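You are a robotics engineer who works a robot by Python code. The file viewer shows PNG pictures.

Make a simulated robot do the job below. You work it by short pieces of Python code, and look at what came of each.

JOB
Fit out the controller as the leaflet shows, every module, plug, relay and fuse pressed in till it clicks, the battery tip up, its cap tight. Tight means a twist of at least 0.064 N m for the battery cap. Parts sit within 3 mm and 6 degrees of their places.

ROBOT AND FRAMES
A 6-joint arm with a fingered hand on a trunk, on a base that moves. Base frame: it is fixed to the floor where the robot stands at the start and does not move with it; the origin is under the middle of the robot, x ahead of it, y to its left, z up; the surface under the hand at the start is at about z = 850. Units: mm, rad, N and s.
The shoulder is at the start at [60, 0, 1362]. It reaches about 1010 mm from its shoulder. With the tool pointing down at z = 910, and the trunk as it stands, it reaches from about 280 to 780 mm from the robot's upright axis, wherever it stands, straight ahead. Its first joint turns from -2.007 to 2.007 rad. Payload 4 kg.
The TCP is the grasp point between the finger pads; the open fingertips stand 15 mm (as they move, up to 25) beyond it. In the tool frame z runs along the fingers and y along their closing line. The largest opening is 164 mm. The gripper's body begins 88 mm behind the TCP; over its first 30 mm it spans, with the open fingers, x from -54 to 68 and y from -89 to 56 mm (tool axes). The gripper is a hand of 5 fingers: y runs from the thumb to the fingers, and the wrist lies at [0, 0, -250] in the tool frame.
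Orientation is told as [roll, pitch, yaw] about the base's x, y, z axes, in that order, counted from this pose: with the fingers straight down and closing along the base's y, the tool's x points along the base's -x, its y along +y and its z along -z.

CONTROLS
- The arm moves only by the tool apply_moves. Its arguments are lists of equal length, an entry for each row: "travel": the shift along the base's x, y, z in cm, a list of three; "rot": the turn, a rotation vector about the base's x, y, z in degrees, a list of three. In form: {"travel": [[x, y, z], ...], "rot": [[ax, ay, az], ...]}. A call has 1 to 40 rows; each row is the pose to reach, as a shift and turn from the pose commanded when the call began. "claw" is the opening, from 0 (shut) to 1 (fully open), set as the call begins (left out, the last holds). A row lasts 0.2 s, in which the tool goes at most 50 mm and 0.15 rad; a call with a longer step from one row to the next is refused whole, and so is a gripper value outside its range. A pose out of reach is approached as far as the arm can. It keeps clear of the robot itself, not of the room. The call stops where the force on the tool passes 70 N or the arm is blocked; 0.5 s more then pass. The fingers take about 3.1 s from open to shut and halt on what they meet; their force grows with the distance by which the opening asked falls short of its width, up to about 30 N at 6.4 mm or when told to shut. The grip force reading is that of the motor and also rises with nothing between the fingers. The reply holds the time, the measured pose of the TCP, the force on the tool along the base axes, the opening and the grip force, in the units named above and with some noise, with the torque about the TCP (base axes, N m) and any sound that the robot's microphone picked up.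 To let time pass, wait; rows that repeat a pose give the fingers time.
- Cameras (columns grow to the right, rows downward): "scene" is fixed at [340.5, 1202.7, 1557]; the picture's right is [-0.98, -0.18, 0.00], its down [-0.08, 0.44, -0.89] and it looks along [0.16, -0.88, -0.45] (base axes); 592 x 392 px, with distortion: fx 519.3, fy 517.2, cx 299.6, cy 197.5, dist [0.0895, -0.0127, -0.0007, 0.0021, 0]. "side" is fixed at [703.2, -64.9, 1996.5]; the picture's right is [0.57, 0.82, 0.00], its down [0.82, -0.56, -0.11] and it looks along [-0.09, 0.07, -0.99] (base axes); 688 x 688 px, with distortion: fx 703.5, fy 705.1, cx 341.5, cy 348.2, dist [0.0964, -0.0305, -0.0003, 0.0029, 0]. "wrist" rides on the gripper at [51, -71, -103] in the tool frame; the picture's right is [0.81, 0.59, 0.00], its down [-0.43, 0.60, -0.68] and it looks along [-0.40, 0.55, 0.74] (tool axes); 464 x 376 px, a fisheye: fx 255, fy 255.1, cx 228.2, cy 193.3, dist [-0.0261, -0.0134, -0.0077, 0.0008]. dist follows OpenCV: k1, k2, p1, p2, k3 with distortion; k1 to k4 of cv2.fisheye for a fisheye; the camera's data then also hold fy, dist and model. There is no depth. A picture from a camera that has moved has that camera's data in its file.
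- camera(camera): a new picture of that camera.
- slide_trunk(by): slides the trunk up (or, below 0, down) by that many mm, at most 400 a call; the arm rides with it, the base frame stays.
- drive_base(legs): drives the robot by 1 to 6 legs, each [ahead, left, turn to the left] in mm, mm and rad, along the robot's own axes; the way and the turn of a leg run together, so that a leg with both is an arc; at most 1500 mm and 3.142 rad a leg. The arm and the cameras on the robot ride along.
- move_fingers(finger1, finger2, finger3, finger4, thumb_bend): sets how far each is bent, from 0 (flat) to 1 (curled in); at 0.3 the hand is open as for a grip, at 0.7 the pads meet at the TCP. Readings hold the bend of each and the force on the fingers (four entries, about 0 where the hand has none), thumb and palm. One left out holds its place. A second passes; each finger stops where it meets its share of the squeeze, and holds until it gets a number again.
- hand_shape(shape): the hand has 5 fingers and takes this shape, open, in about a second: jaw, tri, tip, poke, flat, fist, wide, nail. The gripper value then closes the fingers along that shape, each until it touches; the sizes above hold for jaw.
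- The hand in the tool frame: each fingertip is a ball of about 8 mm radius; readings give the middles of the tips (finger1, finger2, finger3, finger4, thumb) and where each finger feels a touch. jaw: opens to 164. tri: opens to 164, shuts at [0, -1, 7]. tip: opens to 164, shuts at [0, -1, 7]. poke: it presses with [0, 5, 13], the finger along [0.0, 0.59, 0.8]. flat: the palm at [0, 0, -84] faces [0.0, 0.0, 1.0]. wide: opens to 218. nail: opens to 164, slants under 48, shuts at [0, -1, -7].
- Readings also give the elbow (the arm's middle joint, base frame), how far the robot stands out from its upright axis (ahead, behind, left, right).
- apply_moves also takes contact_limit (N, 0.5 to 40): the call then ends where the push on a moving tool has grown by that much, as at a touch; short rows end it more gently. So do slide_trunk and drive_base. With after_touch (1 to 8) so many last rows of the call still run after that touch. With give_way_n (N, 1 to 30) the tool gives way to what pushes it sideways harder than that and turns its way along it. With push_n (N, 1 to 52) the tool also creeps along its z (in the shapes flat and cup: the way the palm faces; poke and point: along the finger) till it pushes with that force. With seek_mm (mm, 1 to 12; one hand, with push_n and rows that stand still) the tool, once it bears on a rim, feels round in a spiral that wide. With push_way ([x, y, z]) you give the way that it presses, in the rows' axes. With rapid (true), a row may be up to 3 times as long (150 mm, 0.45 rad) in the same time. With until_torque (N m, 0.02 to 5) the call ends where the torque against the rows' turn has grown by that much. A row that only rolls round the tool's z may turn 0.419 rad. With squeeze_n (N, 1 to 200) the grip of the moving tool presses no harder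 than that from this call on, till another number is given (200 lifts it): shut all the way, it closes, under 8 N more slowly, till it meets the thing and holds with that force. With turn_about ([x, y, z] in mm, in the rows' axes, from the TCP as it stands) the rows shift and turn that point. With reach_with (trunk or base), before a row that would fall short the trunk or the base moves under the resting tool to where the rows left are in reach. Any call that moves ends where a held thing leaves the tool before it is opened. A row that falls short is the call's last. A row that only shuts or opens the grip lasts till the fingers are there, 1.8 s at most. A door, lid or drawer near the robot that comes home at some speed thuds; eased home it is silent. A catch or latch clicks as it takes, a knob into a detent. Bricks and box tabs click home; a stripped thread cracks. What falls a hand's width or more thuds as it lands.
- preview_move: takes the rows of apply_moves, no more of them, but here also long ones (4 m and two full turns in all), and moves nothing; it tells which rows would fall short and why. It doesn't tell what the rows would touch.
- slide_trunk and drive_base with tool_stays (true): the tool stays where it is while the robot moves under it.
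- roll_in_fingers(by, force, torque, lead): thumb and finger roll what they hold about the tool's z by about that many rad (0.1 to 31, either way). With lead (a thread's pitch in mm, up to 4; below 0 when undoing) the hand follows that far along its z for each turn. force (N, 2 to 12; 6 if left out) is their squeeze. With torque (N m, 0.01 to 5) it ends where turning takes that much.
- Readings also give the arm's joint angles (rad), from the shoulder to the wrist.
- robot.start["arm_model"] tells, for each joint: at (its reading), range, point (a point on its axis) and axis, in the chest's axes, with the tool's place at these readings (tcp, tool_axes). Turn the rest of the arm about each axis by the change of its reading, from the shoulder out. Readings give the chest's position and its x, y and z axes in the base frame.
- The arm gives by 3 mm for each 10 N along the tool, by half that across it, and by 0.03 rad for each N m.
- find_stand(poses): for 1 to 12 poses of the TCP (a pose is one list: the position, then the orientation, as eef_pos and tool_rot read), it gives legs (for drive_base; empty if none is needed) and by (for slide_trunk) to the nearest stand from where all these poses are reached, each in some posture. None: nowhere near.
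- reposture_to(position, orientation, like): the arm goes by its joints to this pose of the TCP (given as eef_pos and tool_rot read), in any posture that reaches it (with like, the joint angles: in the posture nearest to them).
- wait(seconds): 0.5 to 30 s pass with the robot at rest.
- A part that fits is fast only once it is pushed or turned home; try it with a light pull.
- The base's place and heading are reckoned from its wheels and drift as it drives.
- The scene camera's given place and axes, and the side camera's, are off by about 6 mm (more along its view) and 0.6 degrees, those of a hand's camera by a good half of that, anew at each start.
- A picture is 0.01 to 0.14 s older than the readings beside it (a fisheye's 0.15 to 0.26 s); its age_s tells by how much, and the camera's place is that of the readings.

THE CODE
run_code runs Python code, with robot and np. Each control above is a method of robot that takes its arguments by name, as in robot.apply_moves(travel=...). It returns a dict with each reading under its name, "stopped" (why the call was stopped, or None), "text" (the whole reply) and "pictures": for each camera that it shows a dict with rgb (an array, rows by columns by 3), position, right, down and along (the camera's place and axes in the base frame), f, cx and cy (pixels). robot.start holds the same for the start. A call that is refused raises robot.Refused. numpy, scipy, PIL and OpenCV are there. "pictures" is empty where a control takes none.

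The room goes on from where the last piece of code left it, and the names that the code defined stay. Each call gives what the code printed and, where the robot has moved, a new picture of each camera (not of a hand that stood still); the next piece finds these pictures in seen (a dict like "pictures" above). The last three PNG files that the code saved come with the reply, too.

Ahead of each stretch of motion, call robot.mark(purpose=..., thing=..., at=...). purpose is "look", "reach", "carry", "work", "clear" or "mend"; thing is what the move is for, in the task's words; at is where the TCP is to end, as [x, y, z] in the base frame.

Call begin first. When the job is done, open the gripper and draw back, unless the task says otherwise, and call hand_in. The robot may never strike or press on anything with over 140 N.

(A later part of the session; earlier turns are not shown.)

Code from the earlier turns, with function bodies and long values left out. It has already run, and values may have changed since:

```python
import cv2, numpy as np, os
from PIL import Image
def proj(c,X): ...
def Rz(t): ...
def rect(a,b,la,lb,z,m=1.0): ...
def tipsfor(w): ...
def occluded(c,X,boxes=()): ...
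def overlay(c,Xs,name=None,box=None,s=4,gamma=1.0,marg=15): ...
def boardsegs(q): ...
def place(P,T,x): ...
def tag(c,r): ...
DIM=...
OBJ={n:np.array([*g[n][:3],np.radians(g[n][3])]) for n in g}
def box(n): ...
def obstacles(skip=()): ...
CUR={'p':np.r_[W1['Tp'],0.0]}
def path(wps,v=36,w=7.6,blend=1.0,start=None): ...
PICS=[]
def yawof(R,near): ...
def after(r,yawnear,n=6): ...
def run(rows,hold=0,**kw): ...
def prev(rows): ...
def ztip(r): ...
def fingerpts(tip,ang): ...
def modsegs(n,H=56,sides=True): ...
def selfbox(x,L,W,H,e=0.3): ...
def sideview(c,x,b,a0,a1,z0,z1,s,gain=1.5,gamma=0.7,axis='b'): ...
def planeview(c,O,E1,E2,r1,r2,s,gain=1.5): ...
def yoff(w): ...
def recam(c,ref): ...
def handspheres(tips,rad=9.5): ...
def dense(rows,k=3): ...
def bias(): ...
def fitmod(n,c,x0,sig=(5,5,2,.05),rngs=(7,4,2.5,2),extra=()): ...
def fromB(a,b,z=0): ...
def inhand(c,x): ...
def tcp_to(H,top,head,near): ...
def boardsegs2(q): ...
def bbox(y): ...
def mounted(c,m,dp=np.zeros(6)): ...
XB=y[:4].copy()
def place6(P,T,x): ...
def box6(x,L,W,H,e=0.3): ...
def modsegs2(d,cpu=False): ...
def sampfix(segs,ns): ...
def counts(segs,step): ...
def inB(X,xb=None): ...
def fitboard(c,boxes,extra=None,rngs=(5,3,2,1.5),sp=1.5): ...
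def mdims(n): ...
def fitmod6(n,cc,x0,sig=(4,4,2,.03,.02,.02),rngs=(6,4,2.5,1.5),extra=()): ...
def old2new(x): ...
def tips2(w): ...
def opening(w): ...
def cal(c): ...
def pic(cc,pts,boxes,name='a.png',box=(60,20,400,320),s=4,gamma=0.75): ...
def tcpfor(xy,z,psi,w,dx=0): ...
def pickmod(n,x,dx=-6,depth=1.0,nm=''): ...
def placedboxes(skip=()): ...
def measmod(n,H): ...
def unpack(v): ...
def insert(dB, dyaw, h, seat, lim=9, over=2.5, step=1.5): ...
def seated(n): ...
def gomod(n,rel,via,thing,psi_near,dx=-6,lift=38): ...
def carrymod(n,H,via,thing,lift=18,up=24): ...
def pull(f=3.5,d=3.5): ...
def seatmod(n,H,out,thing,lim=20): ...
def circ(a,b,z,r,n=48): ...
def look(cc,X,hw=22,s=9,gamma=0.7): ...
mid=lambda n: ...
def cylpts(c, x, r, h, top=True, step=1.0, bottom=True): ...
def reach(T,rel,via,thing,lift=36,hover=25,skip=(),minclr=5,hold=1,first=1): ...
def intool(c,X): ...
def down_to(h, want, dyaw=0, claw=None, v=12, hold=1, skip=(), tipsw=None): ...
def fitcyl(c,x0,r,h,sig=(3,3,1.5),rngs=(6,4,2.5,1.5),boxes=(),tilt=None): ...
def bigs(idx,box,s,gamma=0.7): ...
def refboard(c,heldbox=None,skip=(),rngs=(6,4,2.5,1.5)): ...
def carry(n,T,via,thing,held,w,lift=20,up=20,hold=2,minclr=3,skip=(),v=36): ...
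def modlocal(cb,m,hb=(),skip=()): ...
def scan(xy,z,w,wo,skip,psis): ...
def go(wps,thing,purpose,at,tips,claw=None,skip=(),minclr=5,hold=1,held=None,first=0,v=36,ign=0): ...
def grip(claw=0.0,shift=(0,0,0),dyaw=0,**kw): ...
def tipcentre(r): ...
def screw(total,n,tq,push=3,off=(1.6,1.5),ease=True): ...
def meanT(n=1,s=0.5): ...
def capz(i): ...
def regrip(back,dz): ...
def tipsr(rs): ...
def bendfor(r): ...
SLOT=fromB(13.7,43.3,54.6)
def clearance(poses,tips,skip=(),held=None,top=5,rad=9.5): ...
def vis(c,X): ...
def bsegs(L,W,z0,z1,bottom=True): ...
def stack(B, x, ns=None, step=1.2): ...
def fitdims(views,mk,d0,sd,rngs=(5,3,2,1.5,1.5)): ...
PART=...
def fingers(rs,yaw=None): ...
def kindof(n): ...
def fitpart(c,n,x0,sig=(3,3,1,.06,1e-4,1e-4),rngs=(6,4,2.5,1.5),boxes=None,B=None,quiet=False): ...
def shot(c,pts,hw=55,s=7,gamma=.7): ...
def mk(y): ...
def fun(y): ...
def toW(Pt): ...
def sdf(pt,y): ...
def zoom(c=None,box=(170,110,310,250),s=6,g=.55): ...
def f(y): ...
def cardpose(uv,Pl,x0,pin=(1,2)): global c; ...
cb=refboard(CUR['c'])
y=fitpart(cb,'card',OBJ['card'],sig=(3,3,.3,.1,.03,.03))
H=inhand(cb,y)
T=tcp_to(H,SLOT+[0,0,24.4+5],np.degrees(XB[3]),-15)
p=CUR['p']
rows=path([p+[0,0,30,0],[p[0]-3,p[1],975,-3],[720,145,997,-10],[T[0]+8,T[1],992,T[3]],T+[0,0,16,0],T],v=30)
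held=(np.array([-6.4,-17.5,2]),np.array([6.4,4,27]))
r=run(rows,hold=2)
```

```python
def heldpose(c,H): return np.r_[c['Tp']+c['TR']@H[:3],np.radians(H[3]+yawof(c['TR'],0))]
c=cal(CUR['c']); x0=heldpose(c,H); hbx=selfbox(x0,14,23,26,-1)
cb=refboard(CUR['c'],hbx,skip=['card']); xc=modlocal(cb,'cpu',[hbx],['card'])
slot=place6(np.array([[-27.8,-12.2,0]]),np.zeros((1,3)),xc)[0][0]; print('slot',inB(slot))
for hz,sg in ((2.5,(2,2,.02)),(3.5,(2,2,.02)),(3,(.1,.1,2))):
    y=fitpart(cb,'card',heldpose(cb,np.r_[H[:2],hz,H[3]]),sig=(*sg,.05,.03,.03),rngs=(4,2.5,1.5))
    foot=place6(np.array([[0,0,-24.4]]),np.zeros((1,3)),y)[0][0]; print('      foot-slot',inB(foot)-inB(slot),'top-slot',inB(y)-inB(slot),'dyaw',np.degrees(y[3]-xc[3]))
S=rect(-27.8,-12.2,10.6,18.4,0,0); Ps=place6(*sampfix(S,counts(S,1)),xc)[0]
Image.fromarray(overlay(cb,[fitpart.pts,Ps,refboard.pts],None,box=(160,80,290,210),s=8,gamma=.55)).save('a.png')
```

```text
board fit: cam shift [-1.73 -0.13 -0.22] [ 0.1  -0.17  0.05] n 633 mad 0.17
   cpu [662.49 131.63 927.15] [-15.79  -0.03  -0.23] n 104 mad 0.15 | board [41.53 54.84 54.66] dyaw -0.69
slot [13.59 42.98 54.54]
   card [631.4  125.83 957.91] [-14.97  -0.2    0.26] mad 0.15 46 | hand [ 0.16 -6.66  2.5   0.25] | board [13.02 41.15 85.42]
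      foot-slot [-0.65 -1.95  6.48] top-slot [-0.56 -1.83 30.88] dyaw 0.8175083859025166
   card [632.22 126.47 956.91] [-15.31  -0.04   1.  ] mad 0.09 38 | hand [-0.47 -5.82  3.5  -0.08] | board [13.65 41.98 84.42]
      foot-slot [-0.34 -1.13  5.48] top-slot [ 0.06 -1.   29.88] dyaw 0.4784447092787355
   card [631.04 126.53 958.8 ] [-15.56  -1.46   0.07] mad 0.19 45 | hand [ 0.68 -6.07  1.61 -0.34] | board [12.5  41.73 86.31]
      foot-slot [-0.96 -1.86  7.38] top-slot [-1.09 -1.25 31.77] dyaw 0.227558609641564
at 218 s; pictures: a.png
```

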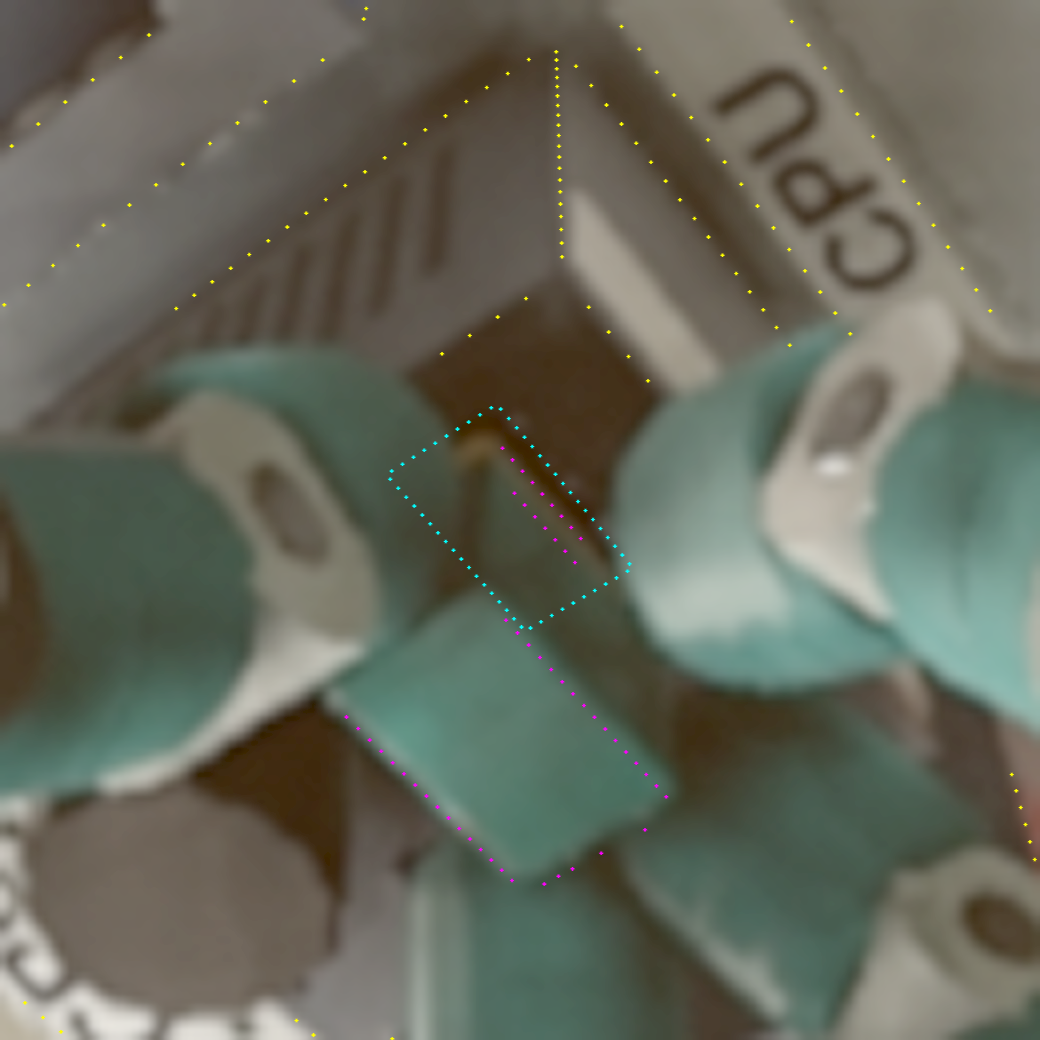

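```python
OCC={'r':11.5}
def occluded(c,X,boxes=()):
    o=c['position']; D=X-o; L=np.linalg.norm(D,axis=1); D=D/L[:,None]; m=np.zeros(len(X),bool)
    if 'tips' in c:
        S,N=handspheres(c['tips'],11.5); S=S[:-4]
        if OCC['r']<11.5: S[:,3]=np.where(np.arange(len(S))%18>=13,OCC['r'],11.0)
        C=S[:,:3]@c['TR'].T+c['Tp']-o
        t=D@C.T; d2=(C*C).sum(1)[None]-t*t
        front=t<L[:,None]+5 if OCC['r']>=11.5 else (t-np.sqrt(np.clip(S[:,3]**2-d2,0,None))<L[:,None]+0.5)
        m|=((d2<S[:,3]**2)&(t>0)&front).any(1)
        if c['model']=='fisheye': m|=proj(c,X)[:,1]>315
    for (cen,R,h) in boxes:
        oo=(o-cen)@R; dd=D@R+1e-12; t1=(-h-oo)/dd; t2=(h-oo)/dd
        tn=np.minimum(t1,t2).max(1); tf=np.maximum(t1,t2).min(1); m|=(tn<tf)&(tn<L-0.8)&(tf>0)
    return m
_fitpart=fitpart
def fitheld(c,n,x0,**kw):
    OCC['r']=8.6
    try: return fitpart(c,n,x0,**kw)
    finally: OCC['r']=11.5
cb0=refboard(PICS[78]); y0=fitheld(cb0,'card',np.r_[777.5,146.5,874.7,0],sig=(2,2,.1,.05,.02,.02),rngs=(3,2,1.5)); i0=overlay(cb0,[fitpart.pts],None,box=(190,120,260,200),s=9,gamma=.55)
for hz in (2.5,3.5):
    y=fitheld(cb,'card',heldpose(cb,np.r_[0,-6.3,hz,0]),sig=(2,2,.02,.05,.02,.02),rngs=(3,2,1.5))
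    foot=place6(np.array([[0,0,-24.4]]),np.zeros((1,3)),y)[0][0]; print('      foot-slot',inB(foot)-inB(slot),'top-slot',inB(y)-inB(slot),'dyaw',np.degrees(y[3]-XB[3]))
Image.fromarray(np.hstack([i0,overlay(cb,[fitpart.pts,Ps],None,box=(190,120,260,200),s=9,gamma=.55)])).save('a.png')
```

```text
board fit: cam shift [-0.71 -0.07  0.75] [ 0.08  0.07 -0.01] n 201 mad 0.21
   card [777.33 146.6  874.73] [ 2.57  0.85 -0.16] mad 0.16 68 | hand [ 0.81 -6.12  2.64  2.27] | board [148.51  99.21   2.24]
   card [630.52 126.06 957.91] [-13.16   0.9    1.72] mad 0.26 76 | hand [ 1.07 -6.67  2.5   2.07] | board [12.11 41.13 85.42]
      foot-slot [-2.28 -1.66  6.49] top-slot [-1.48 -1.85 30.88] dyaw 1.94029239737008
   card [630.98 126.45 956.91] [-13.21   0.89   1.86] mad 0.15 69 | hand [ 0.73 -6.17  3.5   2.02] | board [12.45 41.64 84.42]
      foot-slot [-2.   -1.18  5.49] top-slot [-1.13 -1.34 29.88] dyaw 1.8879436525472217
at 218 s; pictures: a.png
```

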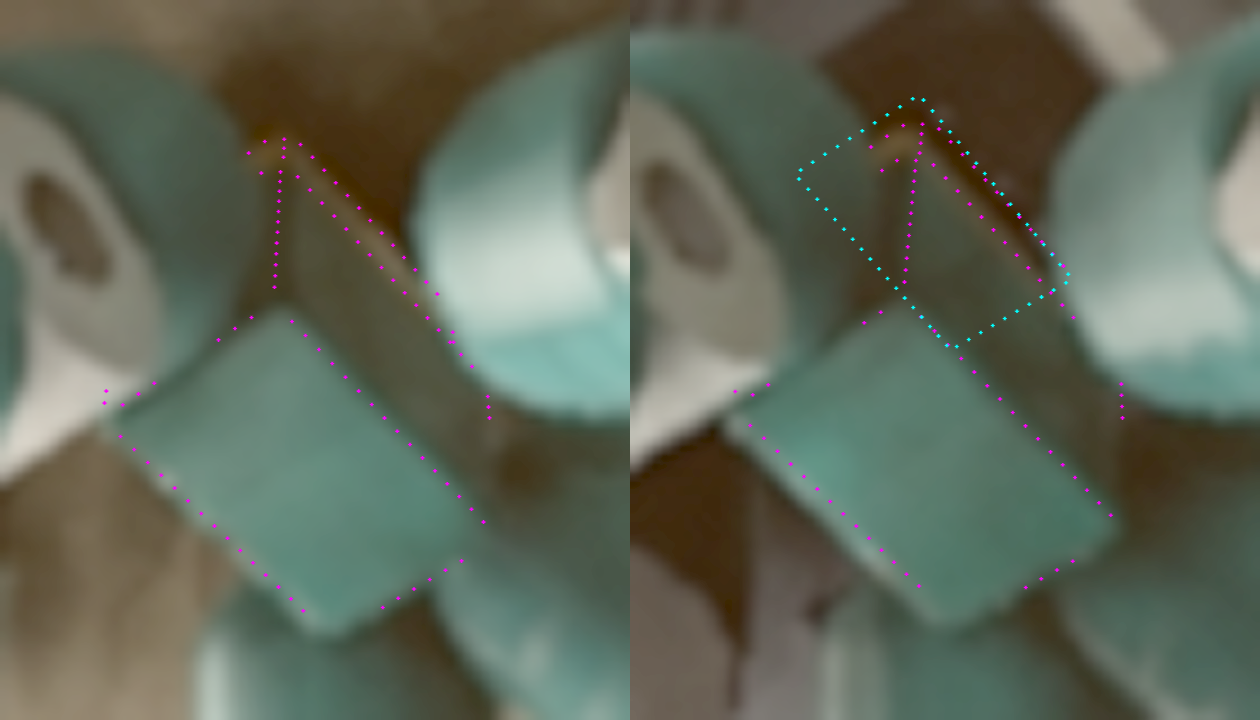

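```python
robot.mark(purpose='work',thing='card',at=[635.0,135.0,946.0])
r=insert([0.5,1.7],-0.9,5.6,8,lim=5,over=1.5,step=1.2); print(r['fingertips'])
Image.fromarray(zoom(box=(160,80,290,210),s=7)).save('a.png')
```

```text
t 220.8 pos [636.2, 135.1, 951.2] rot [ -0.17   0.11 -16.16] F [-1.2, -0.3, 0.5] T [-0.01, 0.06, -0.03] w 12.5 gf 4.0 ff [0.1, 2.2, 2.7, 0.1, 3.8, 0.0] stopped stopped in row 9: the force on the tool changed by as much as was asked; the commanded pose now lies on the row's line, as far along as the tool got
   > touch: [-, [5.5, 4.4, 6.8], [-5.2, 4.7, 7.1], -, [-0.1, -18.1, 7.7]]
   > joints allow a turn about the tool's z of: [4.189, -1.745]
   > stopped in row 9: the force on the tool changed by as much as was asked; the commanded pose now lies on the row's line, as far along as the tool got
   cam-derived [635.83 135.24 952.36 -16.04] tilt [-0.05  0.16] pic 80
   sunk 8.3 of 13.6 no sound
[[21.4, -7.0, 6.7], [5.5, 10.4, 8.8], [-7.6, 9.9, 6.4], [-112.6, -36.3, -10.8], [0.0, -23.6, 7.8]]
at 221 s; pictures: scene, wrist, side, a.png
```

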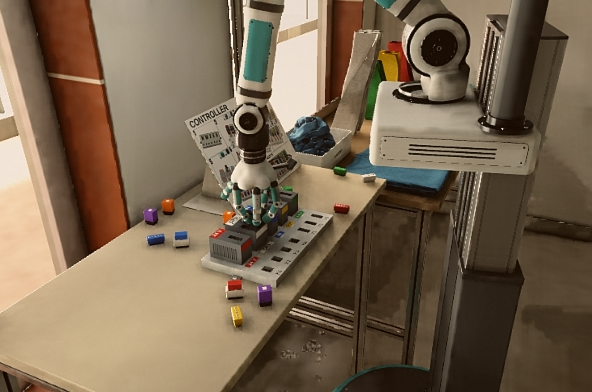

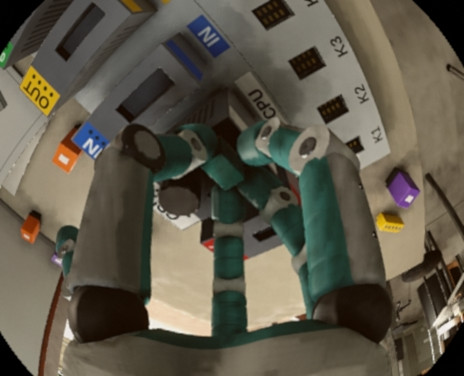

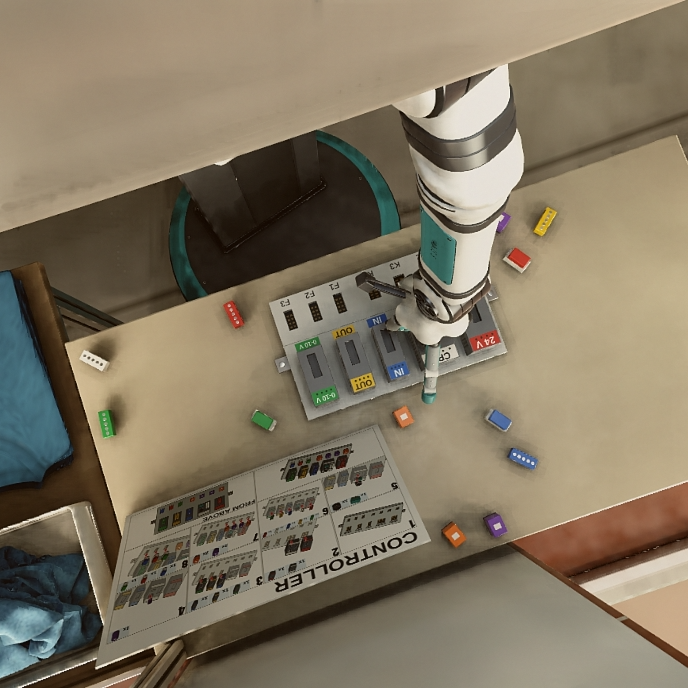

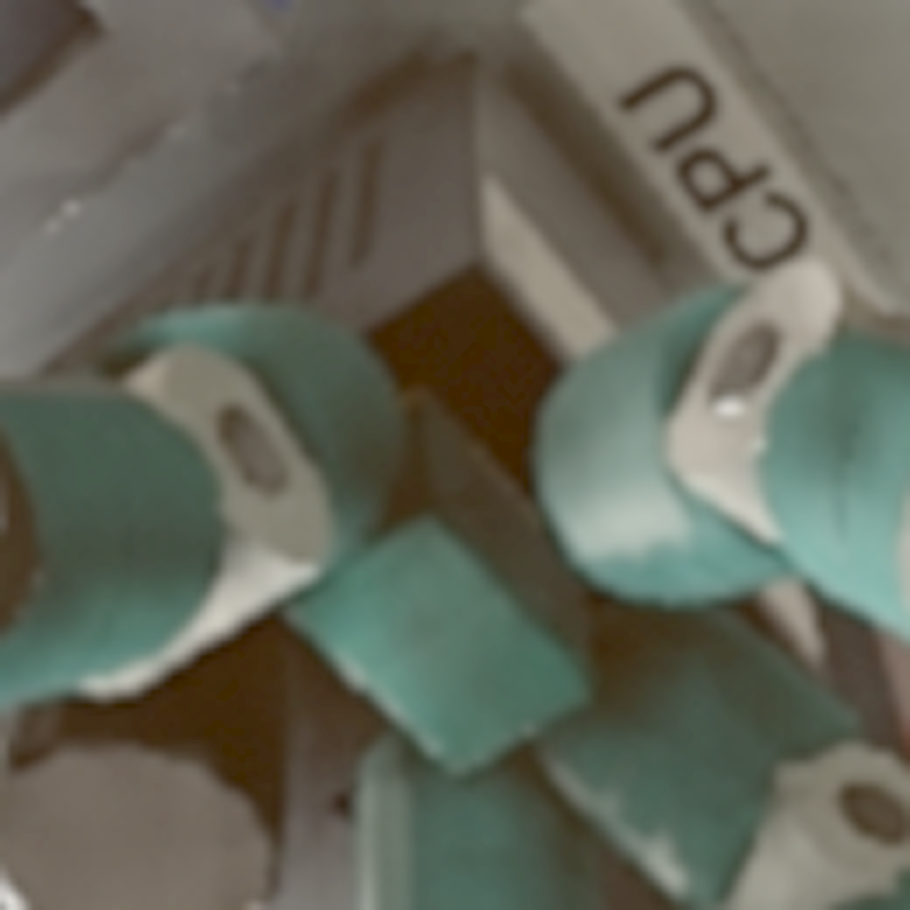

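```python
def cardchk(hz=3.2):
    global cb,xc,slot
    c=cal(CUR['c']); x0=heldpose(c,np.r_[0.3,-6.3,hz,1]); hbx=selfbox(x0,14,23,26,-1)
    cb=refboard(CUR['c'],hbx,skip=['card']); xc=modlocal(cb,'cpu',[hbx],['card'])
    slot=place6(np.array([[-27.8,-12.2,0]]),np.zeros((1,3)),xc)[0][0]; print('slot',inB(slot),'tcp',inB(cb['Tp'])-inB(slot))
    B=[(12.8,21.3,0,-16.4)]
    y=fitheld(cb,'card',heldpose(cb,np.r_[0.3,-6.3,hz,1]),sig=(2,2,.02,.05,.02,.02),rngs=(3,2,1.5),B=B); print('      top-slot (z from hand)',inB(y)-inB(slot))
    y=fitheld(cb,'card',np.r_[slot[:2],y[2],XB[3]],sig=(.1,.1,2,.03,.02,.02),rngs=(3,2,1.5),B=B); print('      top-slot (xy from slot)',inB(y)-inB(slot))
    return overlay(cb,[fitpart.pts],None,box=(180,100,280,210),s=8,gamma=.55)
Image.fromarray(cardchk()).save('a.png')
```

```text
board fit: cam shift [-1.35 -0.89 -0.93] [ 0.14 -0.11 -0.01] n 609 mad 0.18
   cpu [662.22 131.64 927.22] [-16.    -0.02  -0.3 ] n 98 mad 0.23 | board [41.27 54.79 54.73] dyaw -0.90
slot [13.28 43.03 54.58] tcp [ 0.49  7.15 24.36]
   card [631.77 128.72 948.22] [-13.85   0.67   1.66] mad 0.06 39 | hand [ 1.04 -6.16  3.2   2.2 ] | board [12.63 44.04 75.73]
      top-slot (z from hand) [-0.65  1.01 21.15]
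   card [632.09 127.62 949.63] [-14.71   0.59  -0.3 ] mad 0.20 39 | hand [ 0.43 -7.12  1.79  1.35] | board [13.22 43.06 77.14]
      top-slot (xy from slot) [-0.06  0.03 22.56]
at 221 s; pictures: a.png
```

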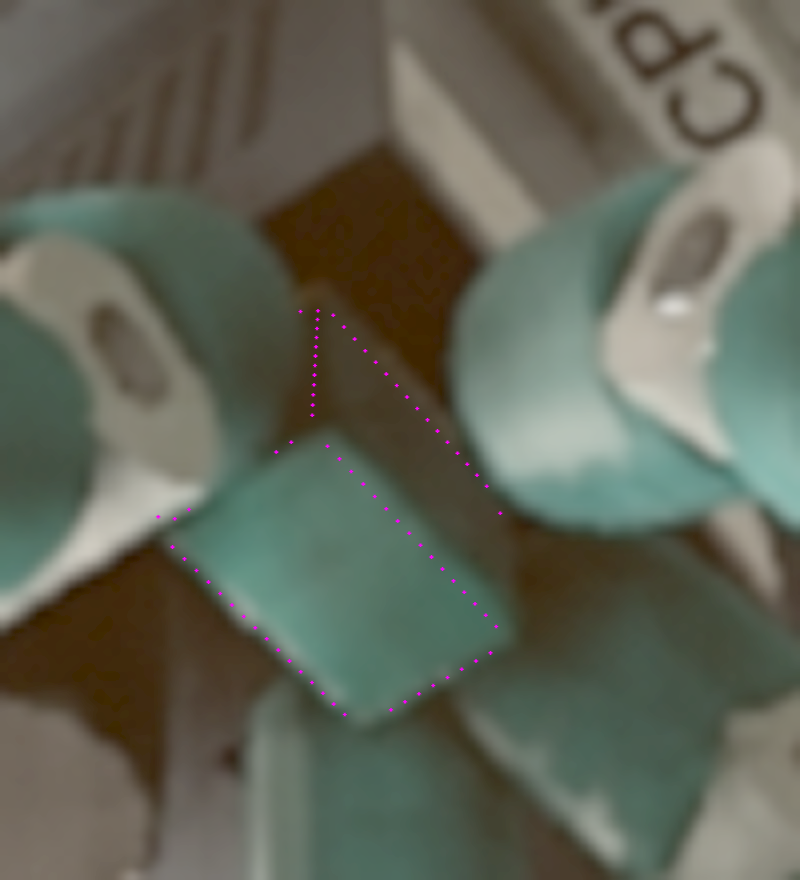

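```python
r=insert([0.3,-0.6],0,0,5,lim=10,over=3,step=1.0); print(r['fingertips'])
Image.fromarray(cardchk()).save('a.png')
```

```text
t 222.8 pos [637.5, 135.0, 945.9] rot [ -0.17   0.06 -16.16] F [0.3, -1.4, 6.0] T [-0.04, 0.02, -0.02] w 12.4 gf 5.5 ff [0.0, 2.7, 3.5, 0.0, 5.0, 0.0] stopped None
   > touch: [-, [4.8, 5.8, 7.0], [-4.6, 4.8, 6.8], -, [-0.1, -17.8, 8.2]]
   > joints allow a turn about the tool's z of: [4.189, -1.745]
   cam-derived [636.82 134.66 946.98 -16.13] tilt [-0.03 -0.01] pic 81
   sunk 5.4 of 5.0 no sound
[[21.4, -7.0, 6.7], [6.7, 9.4, 7.4], [-7.5, 10.4, 7.0], [-112.6, -36.3, -10.8], [0.6, -24.0, 6.7]]
   board fit: cam shift [-1.69 -0.86 -0.08] [ 0.11 -0.04  0.05] n 598 mad 0.18
   cpu [661.64 131.64 927.16] [-15.63  -0.07  -0.26] n 89 mad 0.25 | board [40.7  54.64 54.67] dyaw -0.53
slot [12.79 42.7  54.53] tcp [ 1.76  7.12 19.87]
   card [634.14 127.3  943.69] [-14.77   0.12   0.35] mad 0.09 22 | hand [-0.85 -6.53  3.2   1.31] | board [15.29 43.28 71.2 ]
      top-slot (z from hand) [ 2.5   0.58 16.66]
   card [631.57 127.39 943.23] [-14.85   0.27   0.24] mad 0.03 3 | hand [ 1.65 -7.15  3.66  1.24] | board [12.78 42.7  70.74]
      top-slot (xy from slot) [-0.01  0.01 16.2 ]
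at 223 s; pictures: scene, wrist, side, a.png
```

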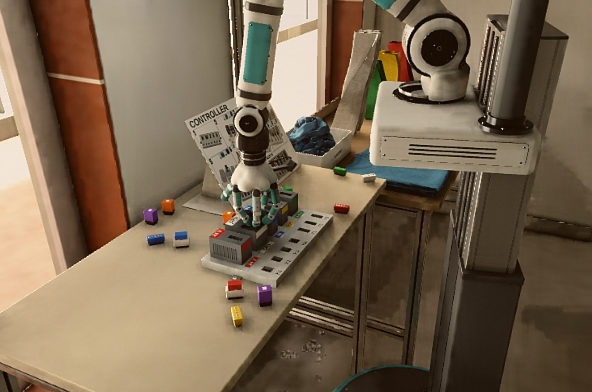

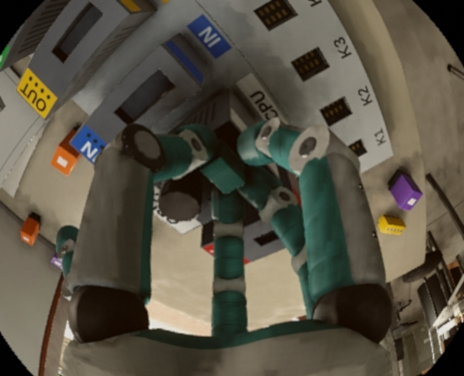

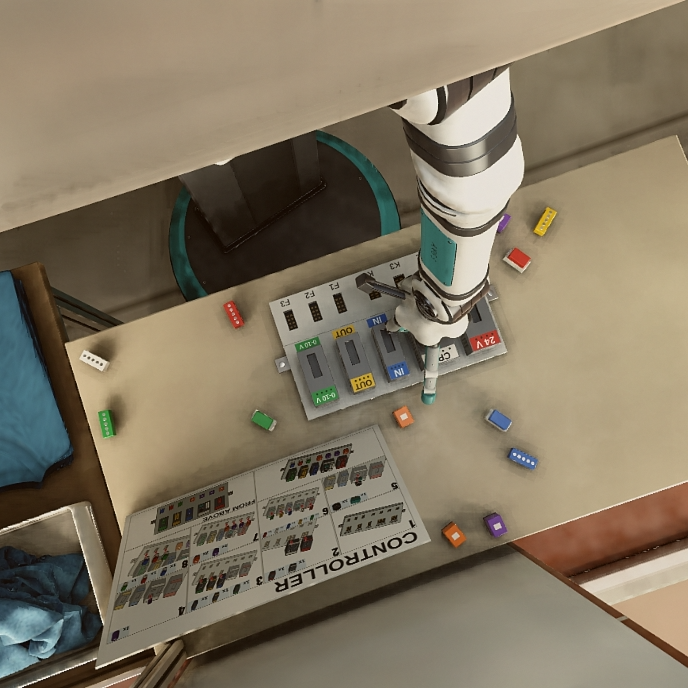

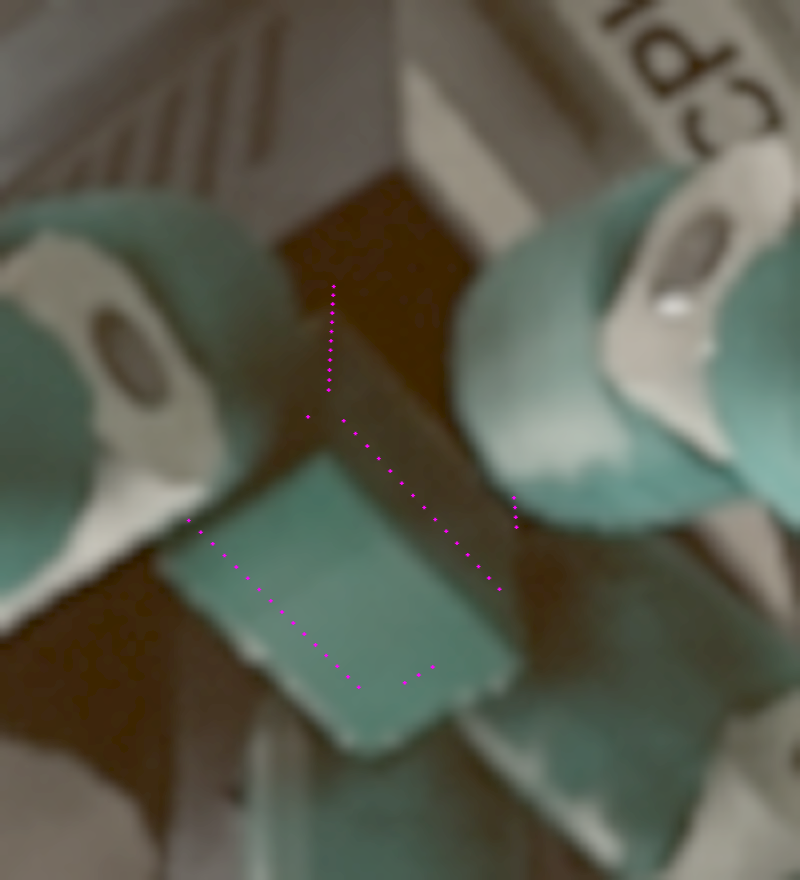

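```python
r=run([CUR['p']],squeeze_n=14)
r=fingers([None,3,3,None,13])
Image.fromarray(zoom(box=(160,80,290,210),s=7)).save('a.png')
```

```text
t 223.4 pos [637.1, 136.0, 945.4] rot [ -0.11  -0.11 -16.16] F [0.9, -1.2, 4.4] T [-0.08, -0.01, 0.0] w 12.0 gf 5.2 ff [0.0, 2.0, 3.5, 0.1, 5.2, 0.1] stopped None
   > mean force: [0.53, 0.2, 5.51]
   > touch: [-, [5.3, 5.7, 7.1], [-4.6, 5.3, 7.0], -, [-0.1, -16.8, 7.1]]
   > joints allow a turn about the tool's z of: [4.189, -1.745]
   cam-derived [634.65 134.58 945.63 -16.  ] tilt [0.06 0.02] pic 82
t 224.3 pos [636.3, 134.9, 945.6] rot [ -0.11   0.   -16.16] F [0.7, -2.3, 7.9] T [-0.06, 0.0, -0.01] w 11.6 gf 8.9 ff [0.1, 3.8, 4.3, 0.2, 8.7, 0.0] stopped None
   > mean force: [0.6, -0.79, 6.89]
   > touch: [-, [6.2, 5.7, 8.2], [-3.8, 6.5, 8.0], -, [0.4, -17.4, 7.1]]
   cam-derived [635.75 133.92 946.54 -16.15] tilt [-0.15  0.1 ] pic 83
   tips [[21.4, -7.0, 6.7], [8.1, 11.2, 7.8], [-6.5, 11.1, 8.8], [-112.6, -36.3, -10.8], [0.3, -22.5, 7.7]] [0.63, 0.67, 0.67, 0.0, 0.65]
at 224 s; pictures: scene, wrist, side, a.png
```

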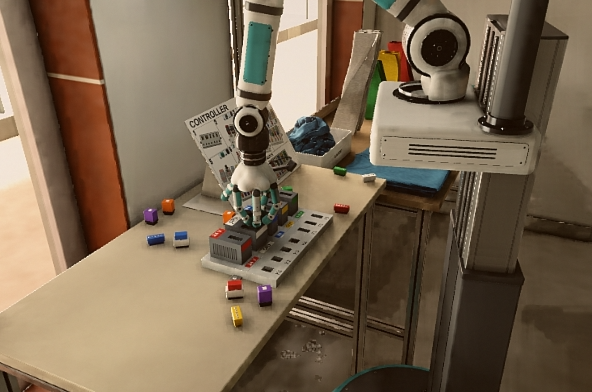

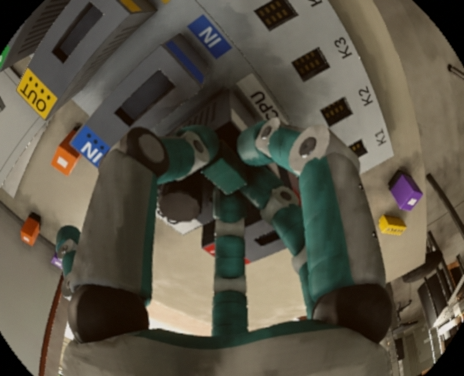

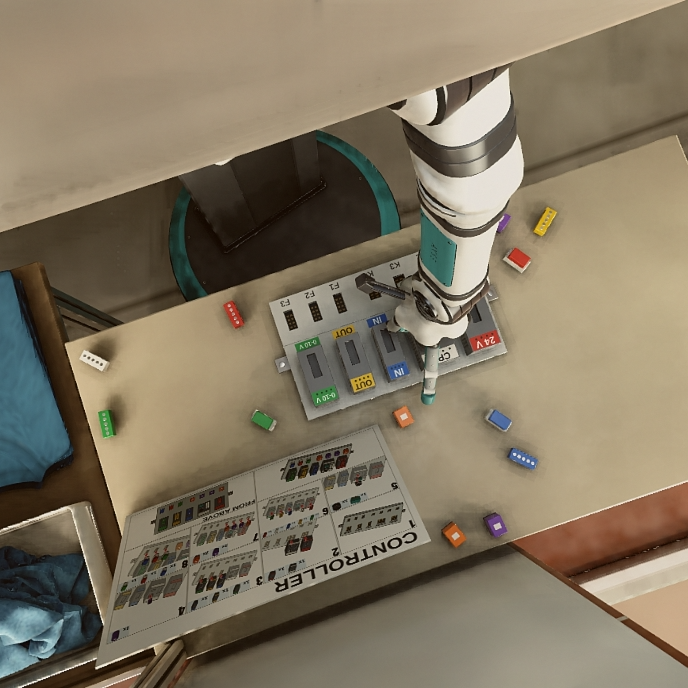

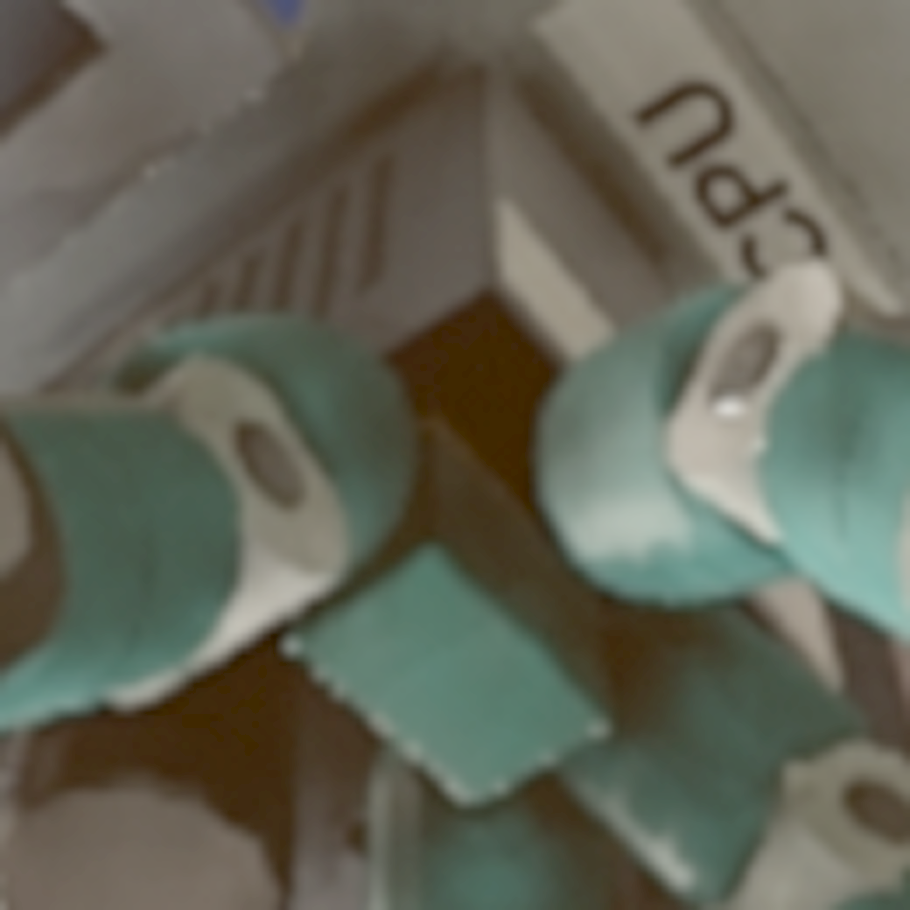

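```python
p=CUR['p']; print(p); r=run([p+np.r_[Rz(XB[3])@np.array([-0.1*k,-0.1*k,0])+[0,0,-0.9*k],0] for k in range(1,7)],contact_limit=9); print(r['fingertips'])
Image.fromarray(zoom(box=(160,80,290,210),s=7)).save('a.png')
```

```text
[635.96 134.58 944.36 -16.04]
t 226.2 pos [637.3, 135.1, 944.2] rot [  0.    -0.23 -16.16] F [0.0, 0.7, 1.2] T [0.0, 0.04, -0.06] w 11.6 gf 6.2 ff [0.1, 3.4, 3.7, 0.0, 6.8, 0.0] stopped stopped in row 6: the force on the tool changed by as much as was asked; the commanded pose now lies on the row's line, as far along as the tool got
   > touch: [-, [7.8, 5.8, 7.5], [-4.1, 6.5, 7.3], -, [-0.1, -16.9, 7.3]]
   > joints allow a turn about the tool's z of: [4.189, -1.745]
   > heard: snap
   > stopped in row 6: the force on the tool changed by as much as was asked; the commanded pose now lies on the row's line, as far along as the tool got
   cam-derived [635.69 133.84 945.08 -16.04] tilt [0.   0.02] pic 84
[[21.4, -7.0, 6.7], [8.1, 11.2, 7.8], [-6.5, 11.1, 8.8], [-112.6, -36.3, -10.8], [0.3, -22.5, 7.7]]
at 226 s; pictures: scene, wrist, side, a.png
```

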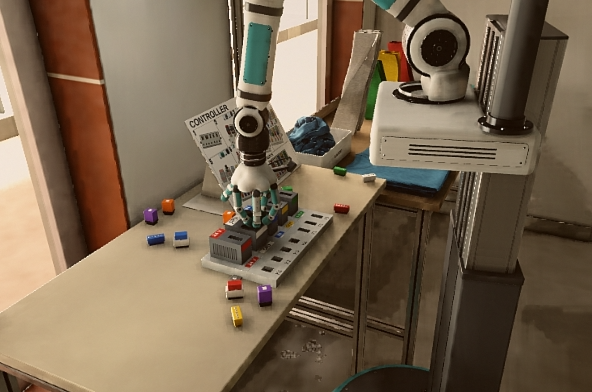

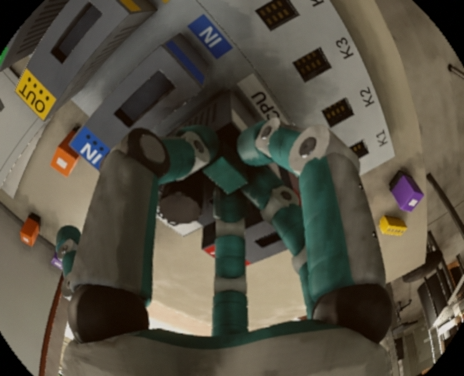

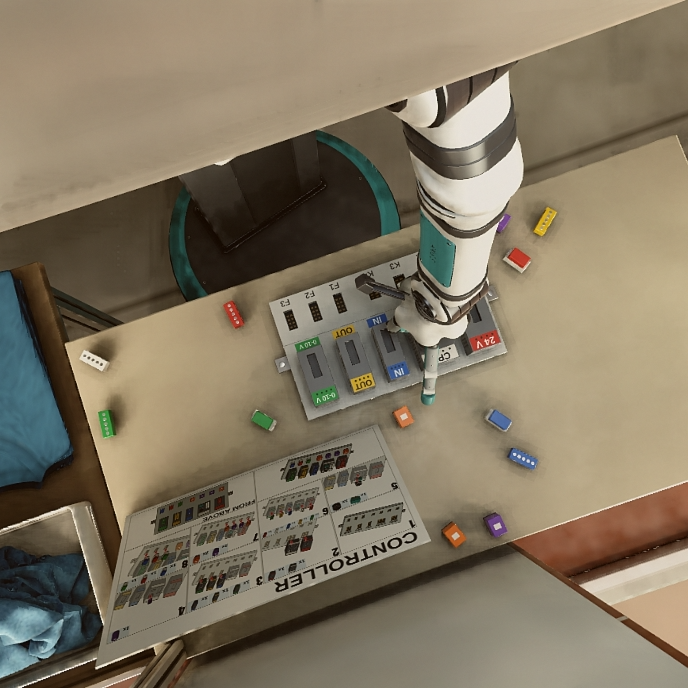

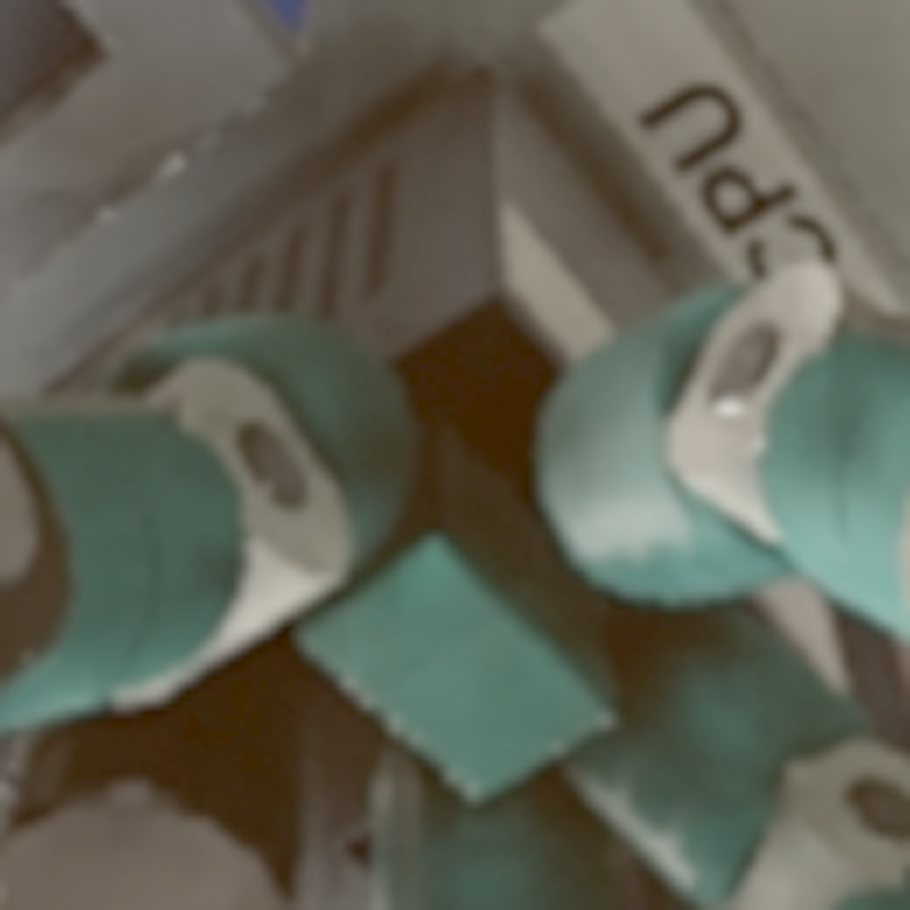

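```python
ok=pull(3.0,3.0)
if ok:
    robot.mark(purpose='clear',thing='card',at=[636.0,134.5,985.0])
    r=fingers([119,20,20,None,33])
    cb=refboard(CUR['c'],selfbox(np.r_[SLOT+[0,0,17],XB[3]],14,23,18,-1),skip=['card'])
    y=fitheld(cb,'card',np.r_[SLOT+[0,0,17],XB[3]],sig=(.3,.3,2,.03,.01,.01),B=PART['card'][:1]); print(y[2]-SLOT[2])
    Image.fromarray(overlay(cb,[fitpart.pts],None,box=(170,90,290,220),s=7,gamma=.55)).save('a.png')
```

```text
t 227.4 pos [636.3, 134.1, 945.3] rot [  0.    -0.23 -16.16] F [2.3, -0.9, -0.9] T [0.02, -0.01, 0.02] w 11.0 gf 6.7 ff [0.0, 3.2, 3.7, 0.0, 6.0, 0.0] stopped stopped in row 4: the force on the tool changed by as much as was asked; the commanded pose now lies on the row's line, as far along as the tool got
   > touch: [-, [6.1, 6.3, 7.6], [-3.5, 6.1, 9.3], -, [0.5, -16.5, 8.3]]
   > joints allow a turn about the tool's z of: [4.189, -1.745]
   > stopped in row 4: the force on the tool changed by as much as was asked; the commanded pose now lies on the row's line, as far along as the tool got
   cam-derived [637.07 132.75 945.69 -15.98] tilt [ 0.03 -0.22] pic 85
   rose 0.61 HOLDS
t 228.6 pos [636.5, 134.7, 944.5] rot [  0.    -0.11 -16.16] F [-0.7, 0.3, 0.3] T [0.0, 0.0, -0.01] w 35.1 gf 0.0 ff [0.0, 0.1, 0.1, 0.0, 0.0, 0.0] stopped None
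   > mean force: [0.36, -0.38, -0.46]
   cam-derived [634.07 133.42 947.7  -16.09] tilt [ 0.03 -0.06] pic 86
   tips [[44.9, -14.3, 11.8], [11.8, 15.9, 7.2], [-11.9, 17.0, 7.9], [-112.6, -36.3, -10.8], [-0.3, -35.0, 5.9]] [0.5, 0.64, 0.63, 0.0, 0.57]
   board fit: cam shift [-0.27 -0.04 -1.92] [ 0.06 -0.15  0.05] n 593 mad 0.18
   card [632.07 128.   946.21] [-13.45  -0.15  -0.25] mad 0.17 73 | hand [ 0.18 -5.65 -0.45  2.59] | board [13.1  43.42 73.73]
19.125495617651495
at 229 s; pictures: scene, wrist, side, a.png
```

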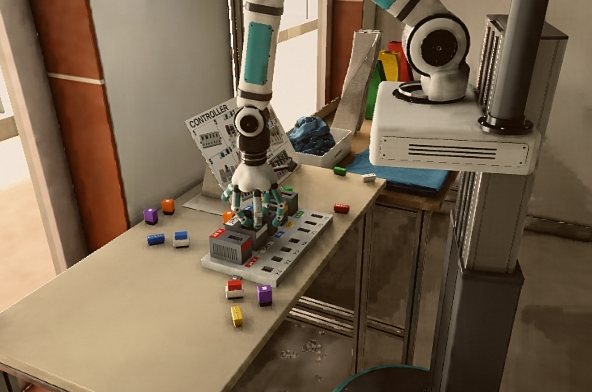

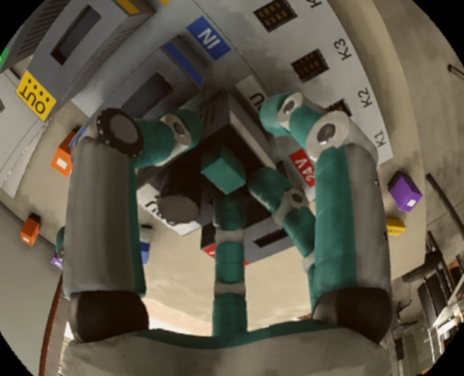

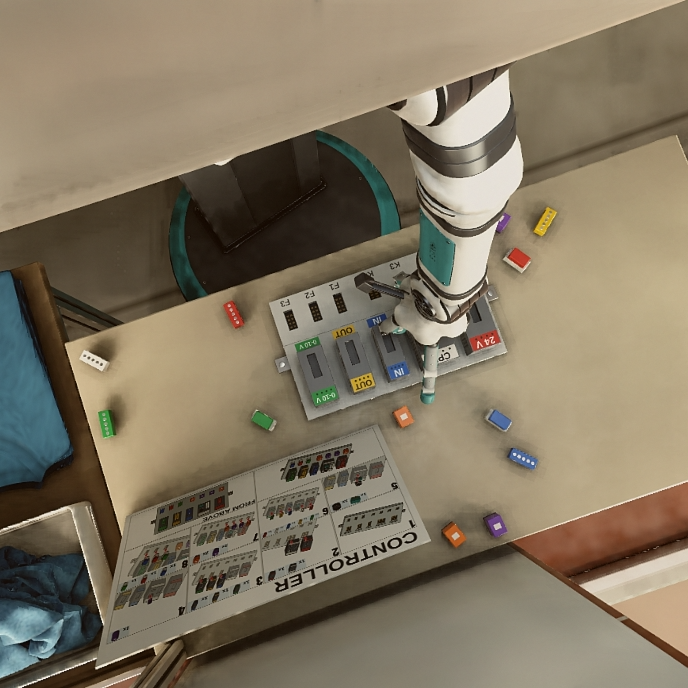

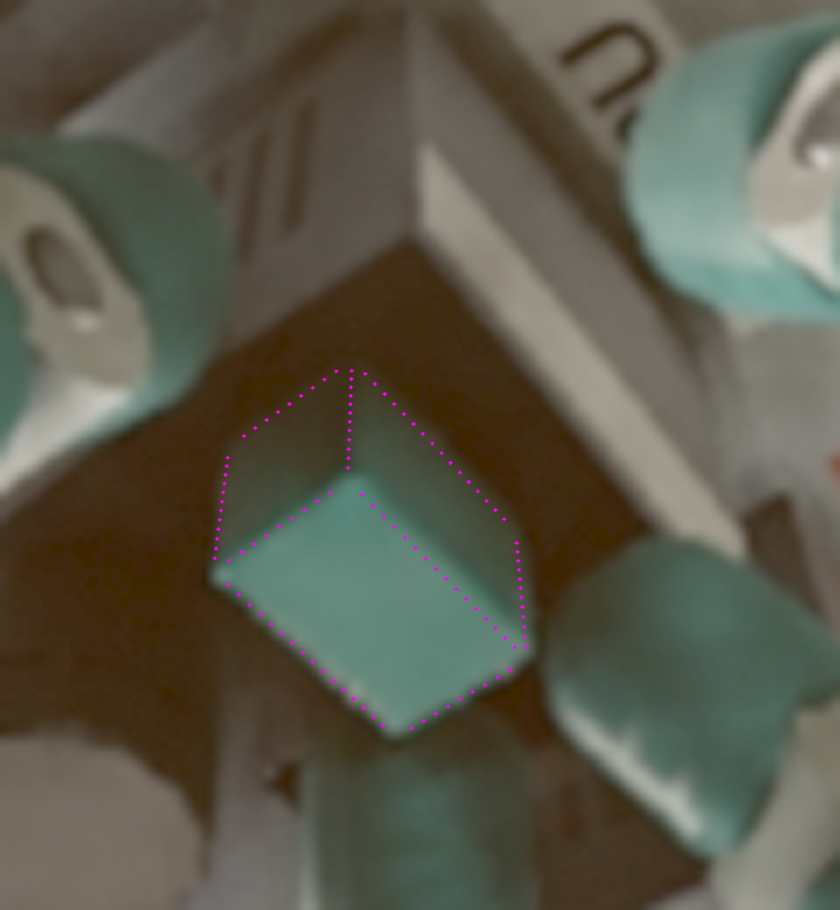

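```python
OBJ['card']=np.r_[SLOT+[0,0,18],XB[3]]
for n in ('pred','pwhite','pblue','pyel','pgreen'): DIM[n]=(40.7,16.6,22.6); OBJ[n][2]=872.8
OBJ['pred']=np.r_[449.6,-101.3,872.8,np.radians(-7.1)]; OBJ['pwhite']=np.r_[387.3,-326,872.8,np.radians(28.8)]; OBJ['pgreen']=np.r_[483.5,-362,872.8,np.radians(-20.3)]
T=tcpfor(OBJ['pred'][:2],872.8+2.5,-7.1,16.4); p=CUR['p']
r1=path([p+[0,0,25,0],p+[-12,-10,48,0]],v=25)
print(clearance(dense(r1)[3:],CUR['c']['tips'],skip=['bat','neck']))
r=run(r1); print(r['fingertips'])
rows=path([[520,-10,975,-10],T+[0,0,50,0],T+[0,0,28,0]])
cl=clearance(dense(rows),tipsfor(44),skip=['bat','neck']); print(len(rows),cl); prev(rows)
```

```text
[('card', (4.0, 'f2', 0)), ('cap', (5.5, 'f3', 0)), ('cpu', (15.6, 'f3', 0)), ('mIN', (19.0, 'f5', 0)), ('m24', (37.4, 'f3', 0))]
t 229.9 pos [624.2, 123.3, 993.0] rot [  0.    -0.11 -16.16] F [-0.3, -0.1, -0.1] T [-0.02, -0.01, 0.02] w 64.8 gf 0.1 ff [0.0, 0.0, 0.0, 0.0, 0.2, 0.1] stopped None
   > joints allow a turn about the tool's z of: [4.189, -1.745]
   cam-derived [622.94 123.45 993.94 -16.04] tilt [ 0.06 -0.07] pic 87
[[79.4, -26.3, 7.9], [12.5, 16.2, 6.3], [-11.5, 16.5, 7.1], [-112.6, -36.3, -10.8], [-0.3, -35.0, 5.9]]
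11 [('pred', (19.9, 'f2', 32)), ('cap', (27.2, 'f3', 2)), ('card', (28.5, 'f3', 5)), ('board', (28.7, 'f3', 32)), ('table', (36.8, 'f2', 32))]
every row is in reach
fingertips at the last pose, as now bent (base frame): [[366.0, -113.0, 895.0], [438.0, -80.0, 897.0], [462.0, -83.0, 896.0], [555.0, -148.0, 914.0], [444.0, -132.0, 897.0]]
at 230 s; pictures: scene, wrist, side
```

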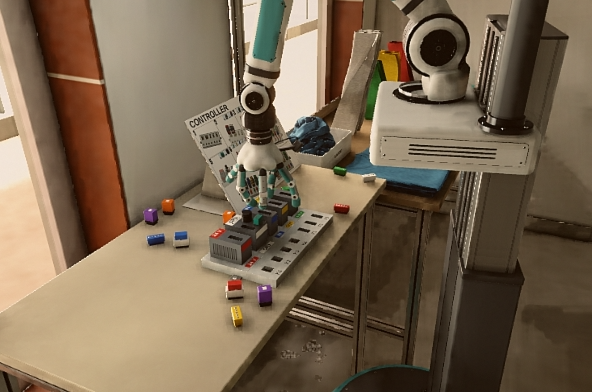

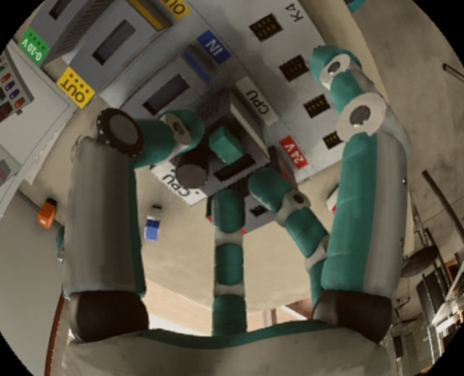

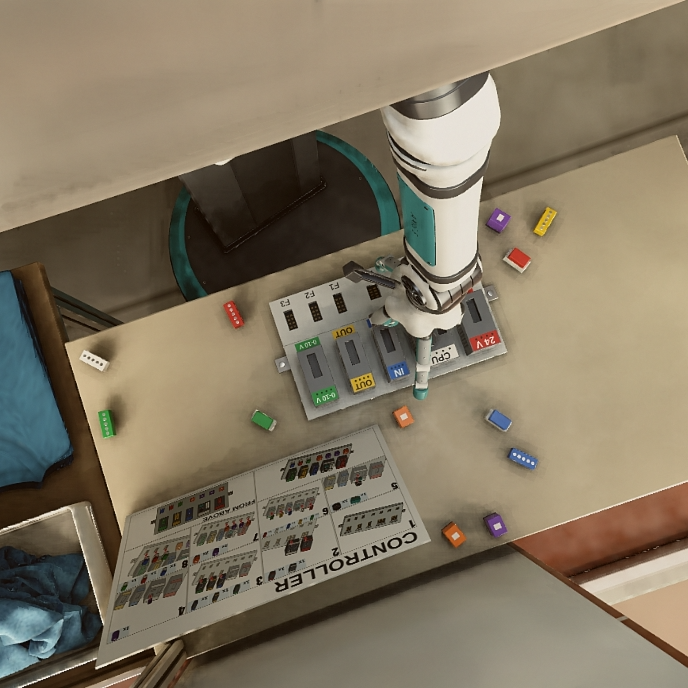

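```python
cbs=[refboard(PICS[i]) for i in (86,87)]; xcs=[modlocal(c_,'cpu') for c_ in cbs]; ims=[]
for c_,x_ in zip(cbs,xcs):
    sl=place6(np.array([[-27.8,-12.2,0]]),np.zeros((1,3)),x_)[0][0]
    for L,W in ((12.8,21.3),(13.4,21.6)):
        y=fitheld(c_,'card',np.r_[sl+[0,0,18],XB[3]],sig=(.1,.1,2,.01,.003,.003),B=[(L,W,0,-16.4)],rngs=(3,2,1.5)); print('     over slot',inB(y)-inB(sl))
    ims.append(shot(c_,[fitpart.pts],hw=45,s=8,gamma=.45))
Image.fromarray(np.hstack(ims)).save('a.png')
```

```text
board fit: cam shift [-0.27 -0.04 -1.92] [ 0.06 -0.15  0.05] n 593 mad 0.18
   board fit: cam shift [-0.22 -0.16 -0.31] [ 0.15 -0.18 -0.04] n 864 mad 0.16
   cpu [661.56 131.72 927.1 ] [-15.75  -0.21  -0.57] n 137 mad 0.27 | board [40.61 54.69 54.61] dyaw -0.65
   cpu [662.35 132.27 927.35] [-15.54  -0.08  -0.31] n 249 mad 0.25 | board [41.23 55.42 54.86] dyaw -0.44
   card [631.45 127.56 947.06] [-14.2   -0.09  -0.02] mad 0.24 72 | hand [ 0.66 -6.23 -1.3   1.84] | board [12.62 42.83 74.57]
     over slot [-0.06  0.03 20.24]
   card [631.43 127.64 946.69] [-14.42  -0.1   -0.02] mad 0.17 73 | hand [ 0.69 -6.17 -0.93  1.62] | board [12.58 42.9  74.2 ]
     over slot [-0.09  0.09 19.87]
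   card [632.28 127.88 946.59] [-14.67  -0.06  -0.  ] mad 0.20 103 | hand [-7.77  6.84 47.1   1.41] | board [13.34 43.35 74.1 ]
     over slot [ 0.01 -0.08 19.39]
   card [632.24 127.99 946.2 ] [-14.58  -0.05  -0.05] mad 0.11 102 | hand [-7.7   6.93 47.49  1.5 ] | board [13.28 43.45 73.71]
     over slot [-0.06  0.01 19.01]
at 230 s; pictures: a.png
```

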